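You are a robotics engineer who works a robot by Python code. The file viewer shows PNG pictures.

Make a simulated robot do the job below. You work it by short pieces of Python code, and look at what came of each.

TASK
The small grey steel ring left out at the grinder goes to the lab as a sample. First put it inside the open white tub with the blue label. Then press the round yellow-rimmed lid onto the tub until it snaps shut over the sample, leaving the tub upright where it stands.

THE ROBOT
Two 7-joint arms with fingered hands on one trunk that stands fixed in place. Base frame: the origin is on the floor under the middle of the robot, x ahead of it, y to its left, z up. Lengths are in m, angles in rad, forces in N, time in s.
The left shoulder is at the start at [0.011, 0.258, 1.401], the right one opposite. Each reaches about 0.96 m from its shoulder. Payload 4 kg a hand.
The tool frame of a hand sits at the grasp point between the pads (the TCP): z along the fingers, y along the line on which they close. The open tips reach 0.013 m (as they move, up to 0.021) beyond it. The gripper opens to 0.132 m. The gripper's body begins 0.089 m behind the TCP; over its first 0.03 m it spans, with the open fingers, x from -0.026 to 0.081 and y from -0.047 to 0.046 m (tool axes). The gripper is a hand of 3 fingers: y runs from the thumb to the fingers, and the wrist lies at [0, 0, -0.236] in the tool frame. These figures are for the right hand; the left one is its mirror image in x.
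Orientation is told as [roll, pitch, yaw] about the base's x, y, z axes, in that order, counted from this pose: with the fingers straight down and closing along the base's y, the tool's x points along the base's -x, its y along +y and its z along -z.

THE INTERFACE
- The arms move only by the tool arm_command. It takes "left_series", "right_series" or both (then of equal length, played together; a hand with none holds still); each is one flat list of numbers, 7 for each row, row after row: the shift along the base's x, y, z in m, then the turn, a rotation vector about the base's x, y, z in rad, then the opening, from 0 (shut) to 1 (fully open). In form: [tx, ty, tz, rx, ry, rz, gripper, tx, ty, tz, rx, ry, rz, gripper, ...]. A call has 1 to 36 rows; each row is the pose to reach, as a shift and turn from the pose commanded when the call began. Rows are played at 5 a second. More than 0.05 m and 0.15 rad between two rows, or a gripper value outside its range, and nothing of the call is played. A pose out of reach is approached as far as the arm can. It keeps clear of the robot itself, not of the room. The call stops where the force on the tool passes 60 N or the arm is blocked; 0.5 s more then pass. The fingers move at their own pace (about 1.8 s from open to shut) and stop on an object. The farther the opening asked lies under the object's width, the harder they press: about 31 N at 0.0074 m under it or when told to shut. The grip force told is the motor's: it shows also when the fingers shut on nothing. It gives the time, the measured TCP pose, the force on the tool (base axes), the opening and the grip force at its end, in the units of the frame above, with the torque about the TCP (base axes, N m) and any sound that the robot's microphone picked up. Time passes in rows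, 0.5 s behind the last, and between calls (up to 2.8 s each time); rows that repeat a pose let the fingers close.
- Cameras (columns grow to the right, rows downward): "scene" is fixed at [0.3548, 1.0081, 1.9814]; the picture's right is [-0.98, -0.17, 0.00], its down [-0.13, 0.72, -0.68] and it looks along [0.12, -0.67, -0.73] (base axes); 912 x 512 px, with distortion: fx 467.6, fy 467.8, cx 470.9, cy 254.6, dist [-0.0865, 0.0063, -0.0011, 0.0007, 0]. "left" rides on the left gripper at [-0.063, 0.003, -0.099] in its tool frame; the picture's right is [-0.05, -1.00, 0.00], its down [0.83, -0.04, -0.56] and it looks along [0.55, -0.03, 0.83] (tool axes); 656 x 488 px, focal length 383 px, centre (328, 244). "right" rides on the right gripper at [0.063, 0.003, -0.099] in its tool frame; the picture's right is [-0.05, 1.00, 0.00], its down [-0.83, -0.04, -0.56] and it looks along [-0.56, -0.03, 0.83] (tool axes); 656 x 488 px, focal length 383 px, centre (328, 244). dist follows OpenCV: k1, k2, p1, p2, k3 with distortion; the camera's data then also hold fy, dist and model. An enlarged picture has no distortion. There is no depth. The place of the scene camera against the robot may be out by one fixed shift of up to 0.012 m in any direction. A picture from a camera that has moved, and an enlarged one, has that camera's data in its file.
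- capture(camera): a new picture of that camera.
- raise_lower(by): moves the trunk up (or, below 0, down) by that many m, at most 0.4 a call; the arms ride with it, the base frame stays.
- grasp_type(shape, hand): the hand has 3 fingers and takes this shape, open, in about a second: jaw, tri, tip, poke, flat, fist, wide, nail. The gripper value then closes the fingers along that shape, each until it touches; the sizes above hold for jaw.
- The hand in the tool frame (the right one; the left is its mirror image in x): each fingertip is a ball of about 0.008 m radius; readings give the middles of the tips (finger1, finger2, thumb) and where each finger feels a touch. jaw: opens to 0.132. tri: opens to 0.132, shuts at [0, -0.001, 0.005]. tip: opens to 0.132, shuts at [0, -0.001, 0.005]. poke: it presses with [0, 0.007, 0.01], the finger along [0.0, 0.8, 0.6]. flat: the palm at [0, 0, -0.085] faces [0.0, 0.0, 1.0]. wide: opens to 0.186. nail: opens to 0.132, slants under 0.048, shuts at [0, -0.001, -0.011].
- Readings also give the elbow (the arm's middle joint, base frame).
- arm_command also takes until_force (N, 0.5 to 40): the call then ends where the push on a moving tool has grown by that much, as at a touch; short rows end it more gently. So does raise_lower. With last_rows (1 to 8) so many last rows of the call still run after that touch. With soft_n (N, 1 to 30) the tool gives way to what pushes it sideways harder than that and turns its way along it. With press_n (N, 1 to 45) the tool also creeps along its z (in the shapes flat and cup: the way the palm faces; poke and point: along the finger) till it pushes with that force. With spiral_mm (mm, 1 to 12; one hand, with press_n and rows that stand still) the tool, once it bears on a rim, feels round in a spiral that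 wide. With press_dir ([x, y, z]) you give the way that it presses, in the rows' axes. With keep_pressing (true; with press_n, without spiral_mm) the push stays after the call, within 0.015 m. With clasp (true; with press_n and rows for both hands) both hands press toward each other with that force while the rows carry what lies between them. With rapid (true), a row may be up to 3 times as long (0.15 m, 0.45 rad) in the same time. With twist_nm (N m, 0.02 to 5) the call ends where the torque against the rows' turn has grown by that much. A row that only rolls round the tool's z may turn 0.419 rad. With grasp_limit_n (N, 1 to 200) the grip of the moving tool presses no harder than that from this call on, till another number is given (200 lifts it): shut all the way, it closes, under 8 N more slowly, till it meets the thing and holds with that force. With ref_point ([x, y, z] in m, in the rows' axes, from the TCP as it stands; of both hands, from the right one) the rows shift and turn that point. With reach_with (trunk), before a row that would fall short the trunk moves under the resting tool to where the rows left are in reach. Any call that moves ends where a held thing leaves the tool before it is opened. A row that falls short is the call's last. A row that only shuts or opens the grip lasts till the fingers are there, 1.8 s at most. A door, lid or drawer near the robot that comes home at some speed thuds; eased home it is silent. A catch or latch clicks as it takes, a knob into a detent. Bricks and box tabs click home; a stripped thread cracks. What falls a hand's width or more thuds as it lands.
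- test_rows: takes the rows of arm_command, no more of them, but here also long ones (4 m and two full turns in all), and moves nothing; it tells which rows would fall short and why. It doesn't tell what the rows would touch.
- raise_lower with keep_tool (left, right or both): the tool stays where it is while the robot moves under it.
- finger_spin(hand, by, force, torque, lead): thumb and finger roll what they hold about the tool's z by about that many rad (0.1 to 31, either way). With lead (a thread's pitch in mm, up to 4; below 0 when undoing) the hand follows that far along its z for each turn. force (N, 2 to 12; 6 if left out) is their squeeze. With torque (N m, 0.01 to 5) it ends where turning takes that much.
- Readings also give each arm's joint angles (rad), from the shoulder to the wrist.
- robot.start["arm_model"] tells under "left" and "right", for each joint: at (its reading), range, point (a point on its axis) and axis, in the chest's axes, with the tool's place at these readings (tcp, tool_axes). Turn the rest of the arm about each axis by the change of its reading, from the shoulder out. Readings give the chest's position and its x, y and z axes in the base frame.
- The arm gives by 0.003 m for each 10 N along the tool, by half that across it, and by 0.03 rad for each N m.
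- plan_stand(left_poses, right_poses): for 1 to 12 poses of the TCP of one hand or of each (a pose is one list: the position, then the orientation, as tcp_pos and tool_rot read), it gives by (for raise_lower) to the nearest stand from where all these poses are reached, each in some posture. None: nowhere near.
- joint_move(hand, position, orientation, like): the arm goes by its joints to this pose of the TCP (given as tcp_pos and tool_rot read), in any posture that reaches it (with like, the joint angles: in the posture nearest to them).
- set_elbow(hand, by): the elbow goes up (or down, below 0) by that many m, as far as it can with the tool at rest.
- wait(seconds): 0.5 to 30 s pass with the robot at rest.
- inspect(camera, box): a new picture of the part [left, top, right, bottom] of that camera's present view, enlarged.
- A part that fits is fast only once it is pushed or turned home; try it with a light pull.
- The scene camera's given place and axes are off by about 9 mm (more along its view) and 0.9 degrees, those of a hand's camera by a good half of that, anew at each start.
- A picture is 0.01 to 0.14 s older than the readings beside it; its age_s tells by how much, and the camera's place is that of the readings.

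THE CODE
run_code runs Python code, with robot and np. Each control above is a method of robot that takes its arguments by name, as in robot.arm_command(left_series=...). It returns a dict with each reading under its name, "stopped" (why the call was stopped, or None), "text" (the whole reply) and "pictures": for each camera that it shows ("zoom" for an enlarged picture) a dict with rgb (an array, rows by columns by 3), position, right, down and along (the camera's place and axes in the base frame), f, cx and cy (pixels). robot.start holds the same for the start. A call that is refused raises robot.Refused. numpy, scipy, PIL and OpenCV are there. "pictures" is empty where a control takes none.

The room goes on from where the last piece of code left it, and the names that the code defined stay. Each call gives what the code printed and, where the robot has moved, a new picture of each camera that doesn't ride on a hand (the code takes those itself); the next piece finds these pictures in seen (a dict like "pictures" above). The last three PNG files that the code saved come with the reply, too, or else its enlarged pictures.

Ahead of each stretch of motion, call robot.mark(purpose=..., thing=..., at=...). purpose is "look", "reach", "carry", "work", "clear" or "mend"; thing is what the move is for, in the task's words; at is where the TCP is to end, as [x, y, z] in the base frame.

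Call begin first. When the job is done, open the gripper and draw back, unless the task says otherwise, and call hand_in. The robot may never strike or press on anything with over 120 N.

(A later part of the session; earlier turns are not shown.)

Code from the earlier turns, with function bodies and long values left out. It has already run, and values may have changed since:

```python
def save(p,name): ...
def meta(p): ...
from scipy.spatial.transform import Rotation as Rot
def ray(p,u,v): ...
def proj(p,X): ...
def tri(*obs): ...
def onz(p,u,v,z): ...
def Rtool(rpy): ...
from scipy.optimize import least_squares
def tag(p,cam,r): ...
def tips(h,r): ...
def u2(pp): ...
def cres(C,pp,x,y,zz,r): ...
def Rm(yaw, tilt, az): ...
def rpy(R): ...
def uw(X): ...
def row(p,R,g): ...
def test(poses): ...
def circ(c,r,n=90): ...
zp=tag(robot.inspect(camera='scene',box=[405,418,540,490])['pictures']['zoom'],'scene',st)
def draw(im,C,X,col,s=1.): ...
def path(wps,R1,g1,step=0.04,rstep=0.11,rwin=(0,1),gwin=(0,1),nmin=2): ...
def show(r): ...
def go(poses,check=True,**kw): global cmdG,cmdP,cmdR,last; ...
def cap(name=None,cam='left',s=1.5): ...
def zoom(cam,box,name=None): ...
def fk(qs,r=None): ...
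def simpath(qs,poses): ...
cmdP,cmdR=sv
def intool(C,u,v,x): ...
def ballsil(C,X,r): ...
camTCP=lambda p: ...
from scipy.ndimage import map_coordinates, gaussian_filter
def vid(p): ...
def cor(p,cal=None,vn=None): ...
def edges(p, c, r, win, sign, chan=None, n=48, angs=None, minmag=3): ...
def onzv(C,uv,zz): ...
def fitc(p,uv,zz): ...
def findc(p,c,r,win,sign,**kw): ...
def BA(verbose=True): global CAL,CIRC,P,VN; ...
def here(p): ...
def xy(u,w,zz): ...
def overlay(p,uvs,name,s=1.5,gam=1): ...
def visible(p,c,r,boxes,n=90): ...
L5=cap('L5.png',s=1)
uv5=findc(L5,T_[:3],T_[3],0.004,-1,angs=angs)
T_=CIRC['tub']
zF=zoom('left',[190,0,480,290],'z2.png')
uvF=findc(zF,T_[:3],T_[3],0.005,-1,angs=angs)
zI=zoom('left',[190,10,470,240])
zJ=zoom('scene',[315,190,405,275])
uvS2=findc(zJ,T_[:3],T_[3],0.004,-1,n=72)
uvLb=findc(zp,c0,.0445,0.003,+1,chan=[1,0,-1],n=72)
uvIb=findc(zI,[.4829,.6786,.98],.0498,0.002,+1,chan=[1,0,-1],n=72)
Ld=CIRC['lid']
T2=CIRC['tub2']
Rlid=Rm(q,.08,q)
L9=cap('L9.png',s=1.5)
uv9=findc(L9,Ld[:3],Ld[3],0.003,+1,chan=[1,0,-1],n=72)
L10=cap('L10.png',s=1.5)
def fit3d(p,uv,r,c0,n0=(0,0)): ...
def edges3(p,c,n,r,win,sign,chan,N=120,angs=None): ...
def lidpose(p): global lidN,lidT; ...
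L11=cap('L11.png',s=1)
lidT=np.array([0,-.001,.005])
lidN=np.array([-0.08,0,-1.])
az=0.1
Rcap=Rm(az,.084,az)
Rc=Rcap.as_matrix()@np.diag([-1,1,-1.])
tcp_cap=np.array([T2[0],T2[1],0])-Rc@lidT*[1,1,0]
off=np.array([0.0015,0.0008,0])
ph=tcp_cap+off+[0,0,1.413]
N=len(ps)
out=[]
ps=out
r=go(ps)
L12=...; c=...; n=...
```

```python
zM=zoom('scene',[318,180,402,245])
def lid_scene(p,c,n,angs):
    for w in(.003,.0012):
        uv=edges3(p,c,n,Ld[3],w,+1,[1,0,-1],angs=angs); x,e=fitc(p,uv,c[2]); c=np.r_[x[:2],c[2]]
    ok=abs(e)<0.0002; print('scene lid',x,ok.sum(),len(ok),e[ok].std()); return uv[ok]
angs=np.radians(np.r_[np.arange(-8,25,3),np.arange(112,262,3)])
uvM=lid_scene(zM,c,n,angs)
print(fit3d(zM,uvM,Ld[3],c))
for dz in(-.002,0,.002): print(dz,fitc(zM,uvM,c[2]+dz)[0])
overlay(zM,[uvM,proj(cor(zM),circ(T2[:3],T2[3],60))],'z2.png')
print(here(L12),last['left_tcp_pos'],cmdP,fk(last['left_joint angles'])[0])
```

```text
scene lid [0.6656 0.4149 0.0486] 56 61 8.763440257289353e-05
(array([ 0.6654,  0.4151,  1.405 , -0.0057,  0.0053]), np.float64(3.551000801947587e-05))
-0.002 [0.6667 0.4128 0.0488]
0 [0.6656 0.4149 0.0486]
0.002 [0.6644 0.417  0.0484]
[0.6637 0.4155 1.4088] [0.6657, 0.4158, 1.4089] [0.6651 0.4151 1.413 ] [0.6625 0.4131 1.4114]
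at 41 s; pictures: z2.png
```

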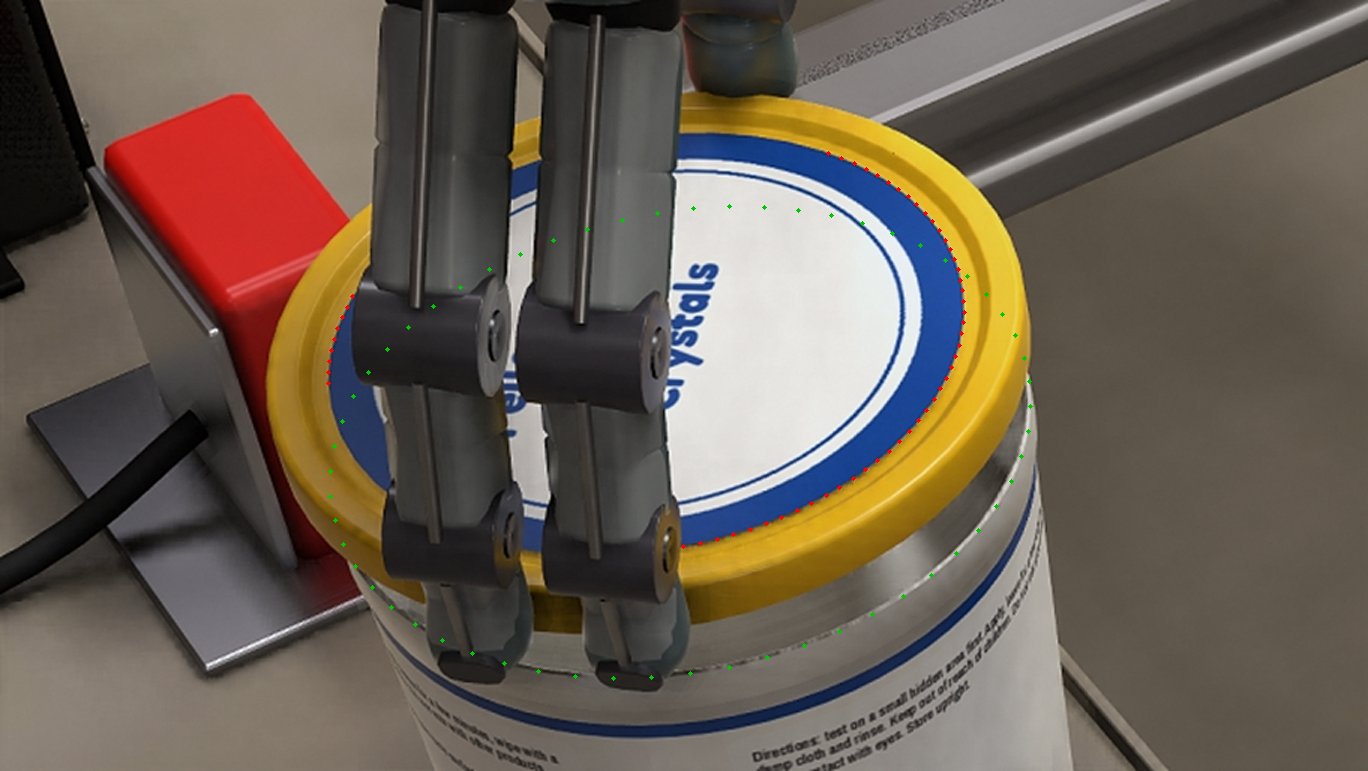

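```python
p0=cmdP+[-0.0006,-0.0015,0]; Rcap=Rot.from_rotvec([0.002,0.002,0])*Rcap
r=go([(p0-[0,0,d],Rcap,0.0) for d in(.004,.008,.011,.013)],until_force=3)
L13=cap('L13.png',s=1); c,n=lidpose(L13)
zN=zoom('scene',[318,180,402,245]); uvN=lid_scene(zN,c,n,angs); print(fit3d(zN,uvN,Ld[3],c))
overlay(zN,[uvN,proj(cor(zN),circ(T2[:3],T2[3],60))],'z2.png')
```

```text
stopped: None
{'t': 42.3, 'left_tcp_pos': [0.6657, 0.4133, 1.3973], 'left_tool_rot': [-0.007, -0.09, 0.099], 'left_force': [-0.2, 0.5, -0.5], 'left_wrist_torque': [-0.02, 0.0, -0.01], 'left_gripper_width': 0.1092, 'left_grip_force': 9.6, 'left_shape': 'jaw', 'left_fingertips': [[-0.0119, 0.0627, 0.0058], [0.0121, 0.0616, 0.0053], [-0.0004, -0.0663, 0.0039]], 'left_touch': [[-0.0104, 0.0555, 0.0058], [0.0097, 0.0562, 0.0046], [-0.0007, -0.0605, 0.0043]], 'left_joint angles': [-1.169, 2.529, 1.422, 0.571, -1.463, 1.796, -1.52], 'left_elbow': [0.2855, 0.4268, 1.5185], "left joints allow a turn about the tool's z of": [1.396, -4.538], 'trunk travel left (down, up)': [-0.429, 0.032], 'chest position': [-0.0241, 0.0013, 1.4055]}
elbow uw [0.5037 0.0999 1.5185]
lid [0.6673 0.413  1.3922] normal [-0.0067  0.0056] sd 3e-05 n 120 in tool [-0.0007 -0.0015  0.0042] [-0.0837 -0.0008 -0.9965]
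scene lid [0.6669 0.4122 0.0487] 53 61 7.822232212788186e-05
(array([ 0.6663,  0.413 ,  1.3932, -0.0064,  0.0058]), np.float64(3.077635953365087e-05))
at 42 s; pictures: scene, L13.png, z2.png
```

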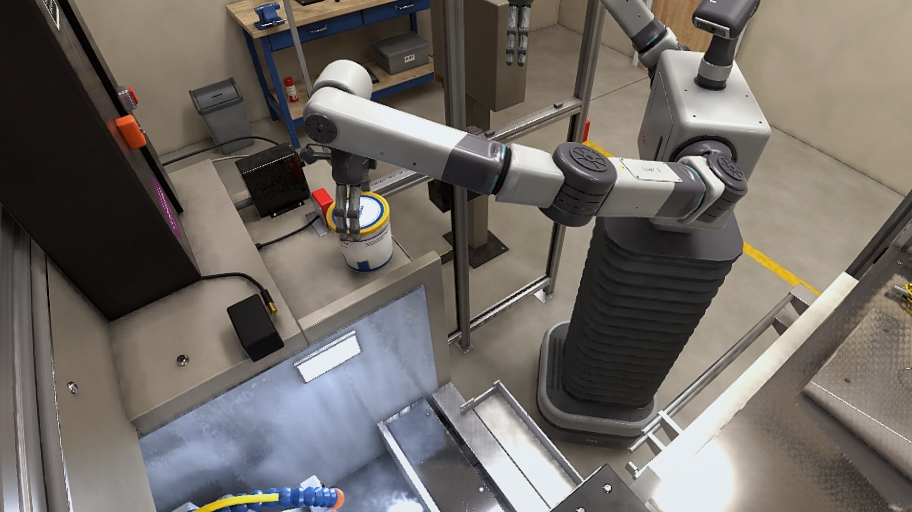

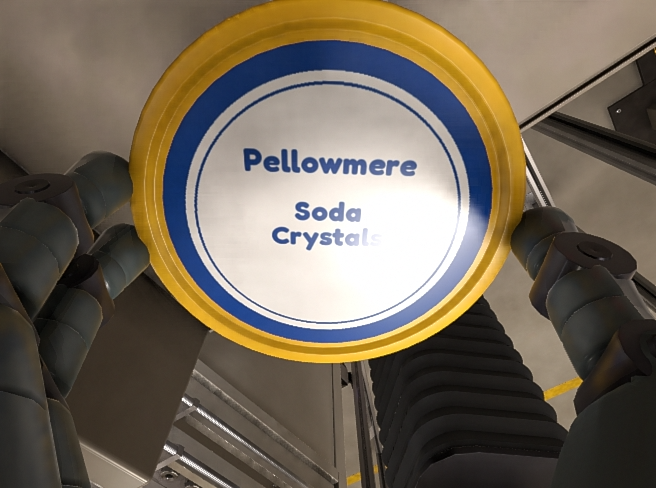

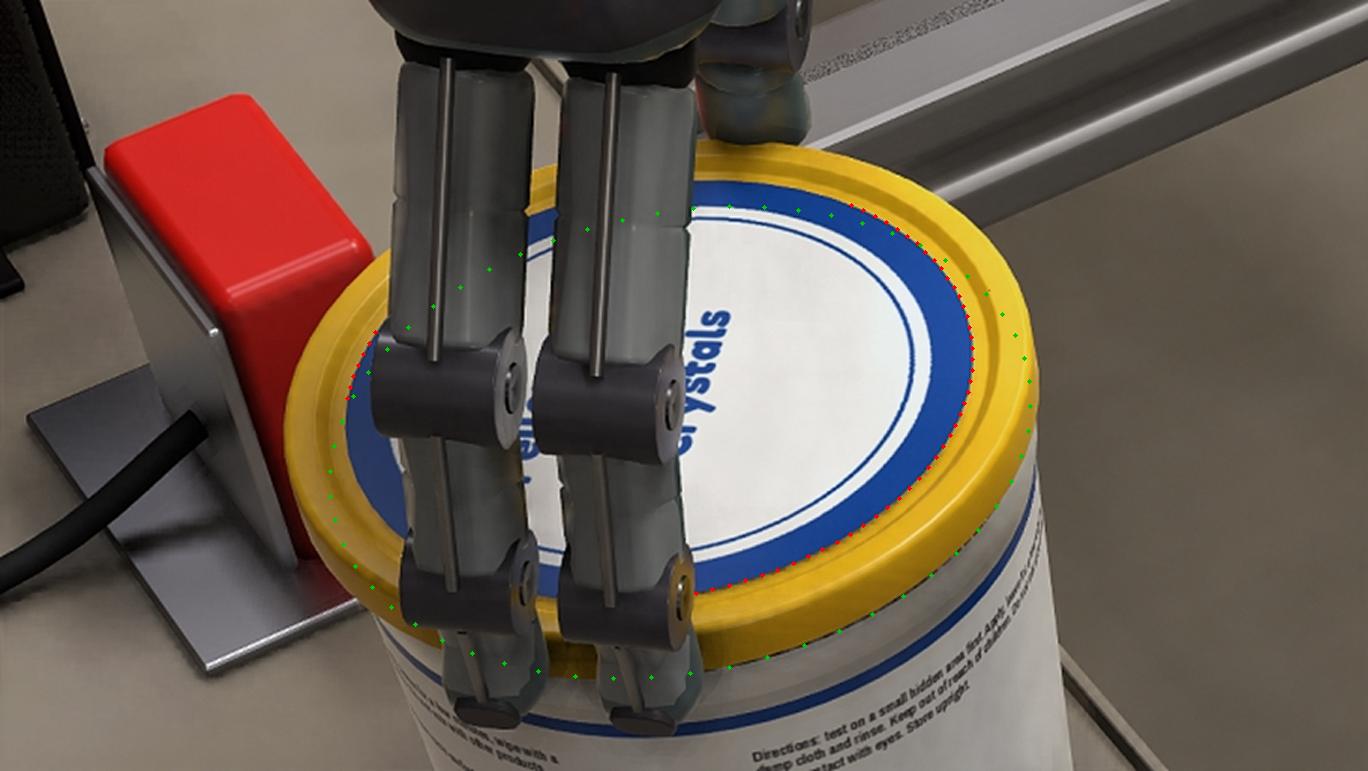

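```python
p0=cmdP+[-0.0017,0.0003,0]; Rcap=Rot.from_rotvec([0.003,0.0,0])*Rcap
r=go([(p0-[0,0,d],Rcap,0.0) for d in(.0003,.001,.003,.005,.007,.009,.011,.013)],until_force=4)
L14=cap('L14.png',s=1); c,n=lidpose(L14)
zO=zoom('scene',[318,180,402,245]); uvO=lid_scene(zO,c,n,angs); print(fit3d(zO,uvO,Ld[3],c))
overlay(zO,[uvO],'z2.png')
```

```text
stopped: stopped in row 8 (left hand): the force on the tool changed by as much as was asked; the commanded pose now lies on the row's line, as far along as the tool got
{'t': 44.8, 'left_tcp_pos': [0.6636, 0.4141, 1.3889], 'left_tool_rot': [0.001, -0.088, 0.099], 'left_force': [0.5, 0.7, 0.9], 'left_wrist_torque': [0.02, -0.02, -0.02], 'left_gripper_width': 0.109, 'left_grip_force': 9.7, 'left_shape': 'jaw', 'left_fingertips': [[-0.0119, 0.0627, 0.0058], [0.012, 0.0606, 0.0054], [-0.0004, -0.0663, 0.0039]], 'left_touch': [[-0.0103, 0.056, 0.0058], [0.0097, 0.0557, 0.0053], [-0.0015, -0.06, 0.0046]], 'left_joint angles': [-1.091, 2.525, 1.164, 0.616, -1.258, 1.728, -1.513], 'left_elbow': [0.278, 0.4328, 1.5299], "left joints allow a turn about the tool's z of": [1.396, -4.538], 'trunk travel left (down, up)': [-0.428, 0.034], 'chest position': [-0.0233, 0.0027, 1.4029], 'stopped in row 8 (left hand)': "the force on the tool changed by as much as was asked; the commanded pose now lies on the row's line, as far along as the tool got"}
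elbow uw [0.5026 0.1095 1.5299]
lid [0.6657 0.4126 1.3834] normal [ 0.0004 -0.002 ] sd 4e-05 n 120 in tool [-0.001  -0.0013  0.0039] [-0.0881 -0.001  -0.9961]
scene lid [0.6648 0.4117 0.0485] 60 61 3.6079795216959134e-05
(array([ 0.6644,  0.4126,  1.3843,  0.0014, -0.0008]), np.float64(3.3752555619769254e-05))
at 45 s; pictures: scene, L14.png, z2.png
```

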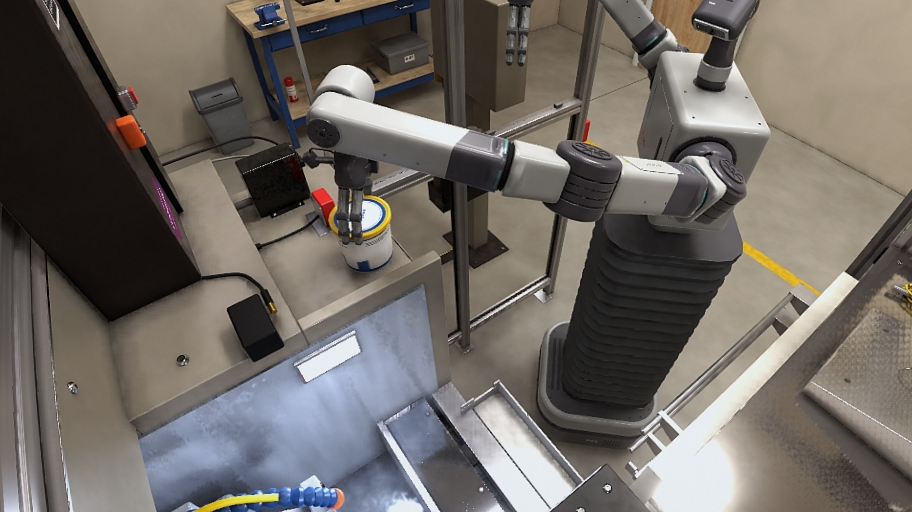

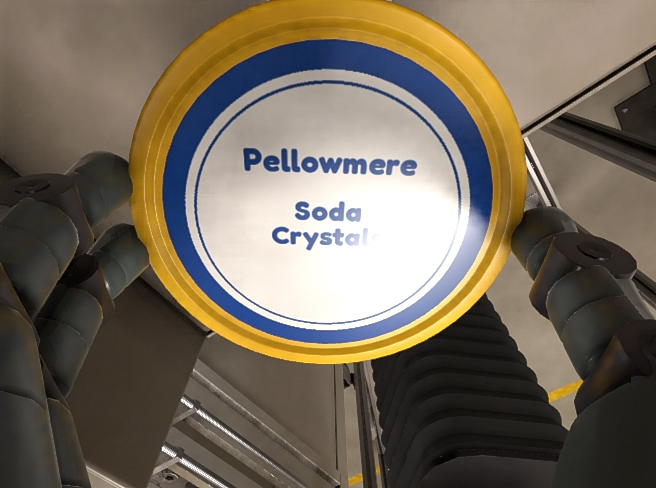

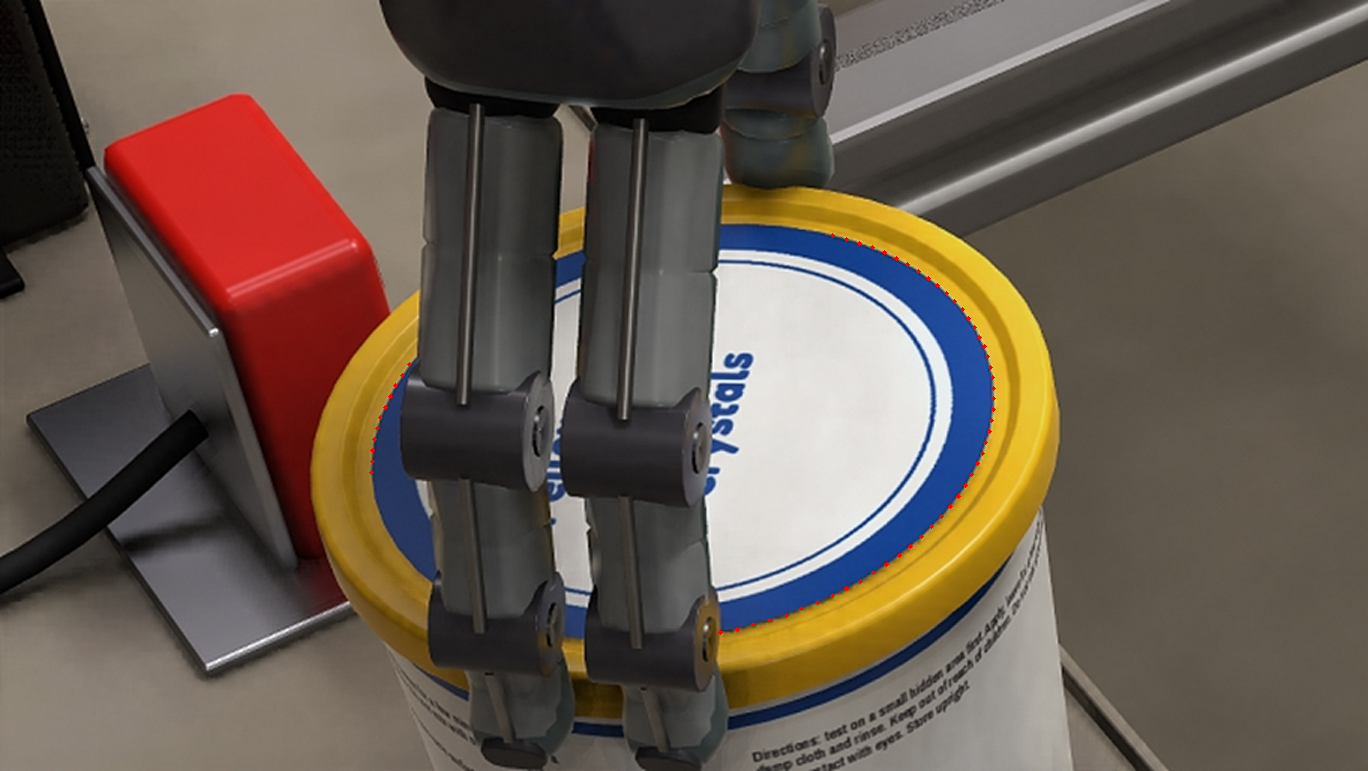

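```python
robot.mark(purpose='work',thing='round yellow-rimmed lid',at=[0.6645,0.414,1.387])
r=go([(cmdP,cmdR,0.0)]*10,grasp_limit_n=30,press_n=25,press_dir=[0,0,-1])
print([l for l in r['text'].split('\n') if not l.startswith(('left','right'))])
L15=cap('L15.png',s=1)
zP=zoom('scene',[318,180,402,245],'z2.png')
c,n=lidpose(L15); uvP=lid_scene(zP,c,n,angs); print(fit3d(zP,uvP,Ld[3],c))
```

```text
stopped: None
{'t': 47.0, 'left_tcp_pos': [0.6622, 0.4131, 1.3844], 'left_tool_rot': [0.0, -0.096, 0.094], 'left_force': [-0.8, 2.2, 23.9], 'left_mean force': [1.29, 1.15, 19.77], 'left_wrist_torque': [0.2, 0.07, -0.16], 'left_gripper_width': 0.1058, 'left_grip_force': 30.3, 'left_shape': 'jaw', 'left_fingertips': [[-0.0122, 0.0615, 0.0055], [0.0121, 0.0612, 0.0039], [0.0001, -0.0641, 0.0038]], 'left_touch': [[-0.0117, 0.0576, 0.0052], [0.0098, 0.0581, 0.004], [0.0, -0.0582, 0.003]], 'left_joint angles': [-1.094, 2.517, 1.159, 0.634, -1.255, 1.705, -1.51], 'left_elbow': [0.2776, 0.4331, 1.5276], "left joints allow a turn about the tool's z of": [1.396, -4.538], 'trunk travel left (down, up)': [-0.428, 0.034], 'chest position': [-0.0282, 0.0004, 1.4039], 'heard': 'snap'}
elbow uw [0.5025 0.11   1.5276]
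['t: 47.0', 'trunk travel left (down, up): [-0.428, 0.034]', 'chest position: [-0.0282, 0.0004, 1.4039]', 'chest axes: [[1.0, 0.0, -0.0045], [0.0, 1.0, -0.0003], [0.0045, 0.0003, 1.0]]', 'heard: snap']
lid [0.6647 0.4124 1.384 ] normal [ 0.0003 -0.0012] sd 3e-05 n 120 in tool [-0.0026 -0.0004  0.0003] [-0.096  -0.0012 -0.9954]
scene lid [0.6644 0.4123 0.0484] 59 60 4.132483477897387e-05
(array([ 0.6641,  0.4128,  1.3844,  0.0022, -0.0004]), np.float64(3.79604271659536e-05))
at 47 s; pictures: scene, L15.png, z2.png
```

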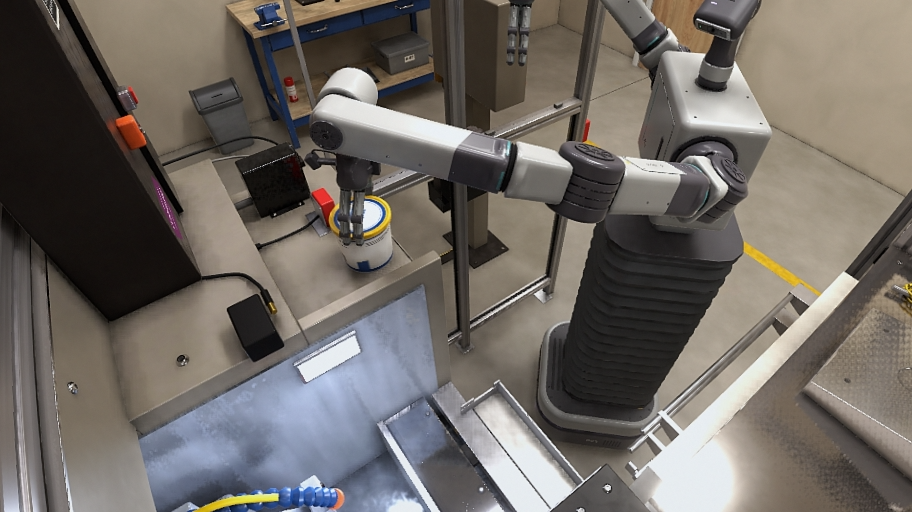

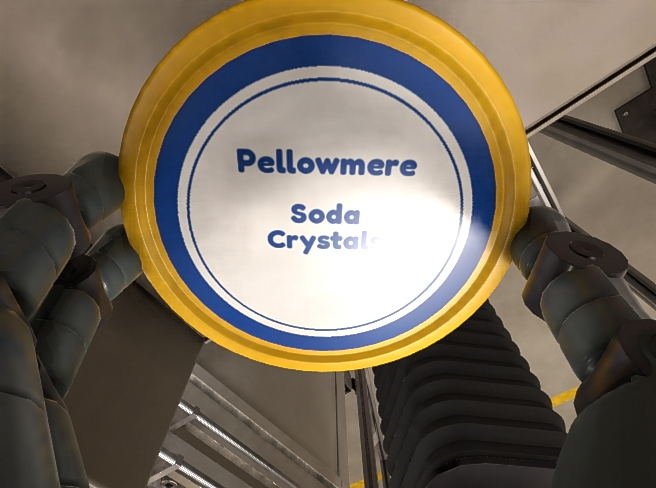

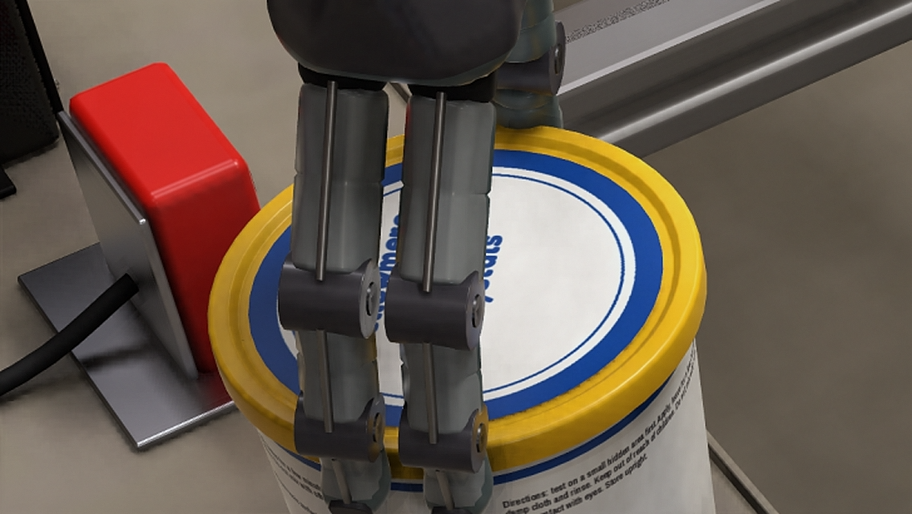

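```python
pe=np.array([0.54,0.42,1.51])
robot.mark(purpose='clear',thing='round yellow-rimmed lid',at=pe.tolist())
p0=cmdP.copy(); R0_=cmdR; cmdG=1.0
ps=[(p0+[0,0,.001],R0_,1.0),(p0+[0,0,.002],R0_,1.0)]
pp=path([p0+[-.003,0,0.045],p0+[-.03,0,0.10],pe],Rm(.1,.2,.1),1.0,step=0.03,rwin=(0.03,0.6))
ps+=[(p+[0,0,.002],R_,g) for p,R_,g in pp]
r=go(ps)
if r:
    print([l for l in r['text'].split('\n') if not l.startswith(('left','right'))])
    zQ=zoom('scene',[315,190,405,275],'z2.png')
    c=np.array([.6643,.4127,1.3843]); uvQ=lid_scene(zQ,c,np.array([0,0,1.]),None); print(fit3d(zQ,uvQ,Ld[3],c))
```

```text
stopped: None
{'t': 52.0, 'left_tcp_pos': [0.5442, 0.4211, 1.4997], 'left_tool_rot': [-0.001, -0.189, 0.107], 'left_force': [-0.7, -0.2, -0.8], 'left_wrist_torque': [0.03, 0.0, 0.0], 'left_gripper_width': 0.1315, 'left_grip_force': 0.0, 'left_shape': 'jaw', 'left_fingertips': [[-0.0116, 0.074, 0.0049], [0.012, 0.0738, 0.0049], [0.0011, -0.0756, 0.0045]], 'left_joint angles': [-0.693, 2.236, 1.087, 1.133, -1.257, 1.815, -1.304], 'left_elbow': [0.1722, 0.5085, 1.5737], "left joints allow a turn about the tool's z of": [1.571, -4.363], 'trunk travel left (down, up)': [-0.428, 0.034], 'chest position': [-0.0247, 0.0011, 1.4044]}
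elbow uw [0.4813 0.2378 1.5737]
['t: 52.0', 'trunk travel left (down, up): [-0.428, 0.034]', 'chest position: [-0.0247, 0.0011, 1.4044]', 'chest axes: [[1.0, 0.0, -0.0064], [0.0, 1.0, -0.0017], [0.0064, 0.0017, 1.0]]']
scene lid [0.6653 0.4123 0.0484] 120 120 4.8591129190246435e-05
(array([ 0.6654,  0.4122,  1.3842,  0.0011, -0.0014]), np.float64(3.2767291449637326e-05))
at 52 s; pictures: scene, z2.png
```

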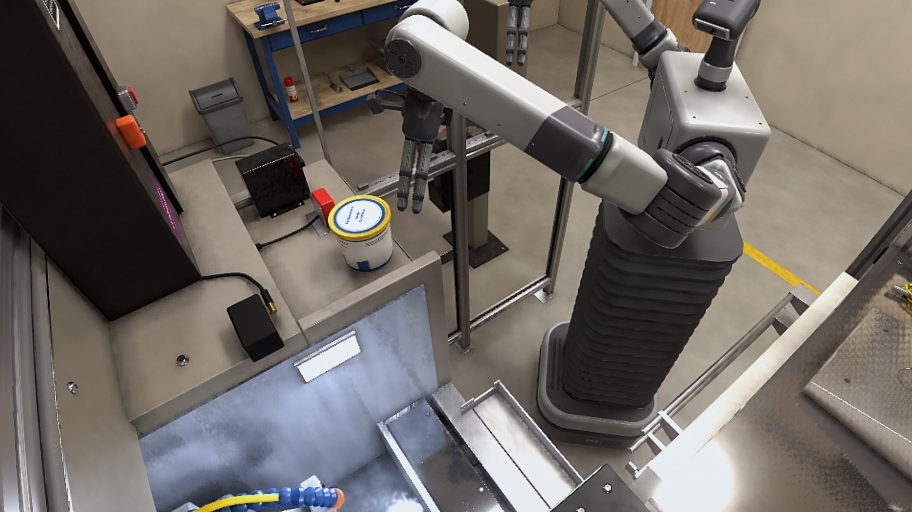

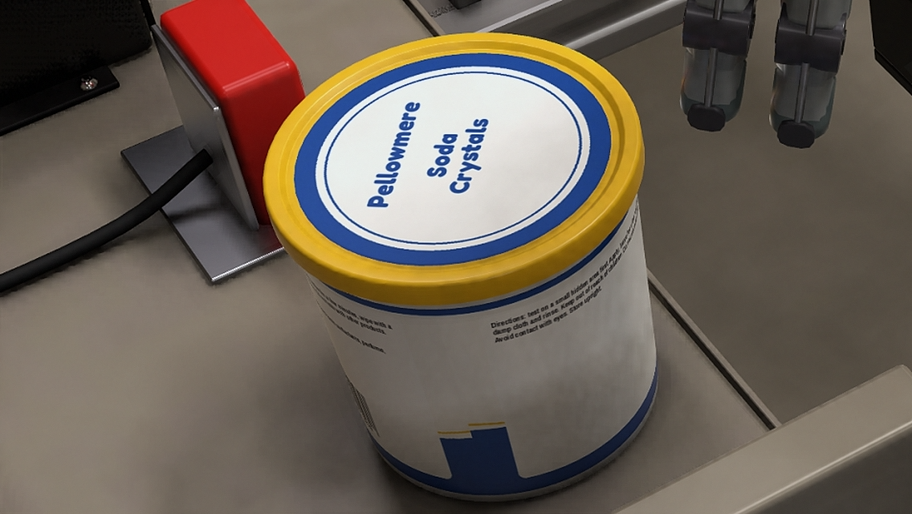

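Request:
hand_in()

```text
Handed in.
```

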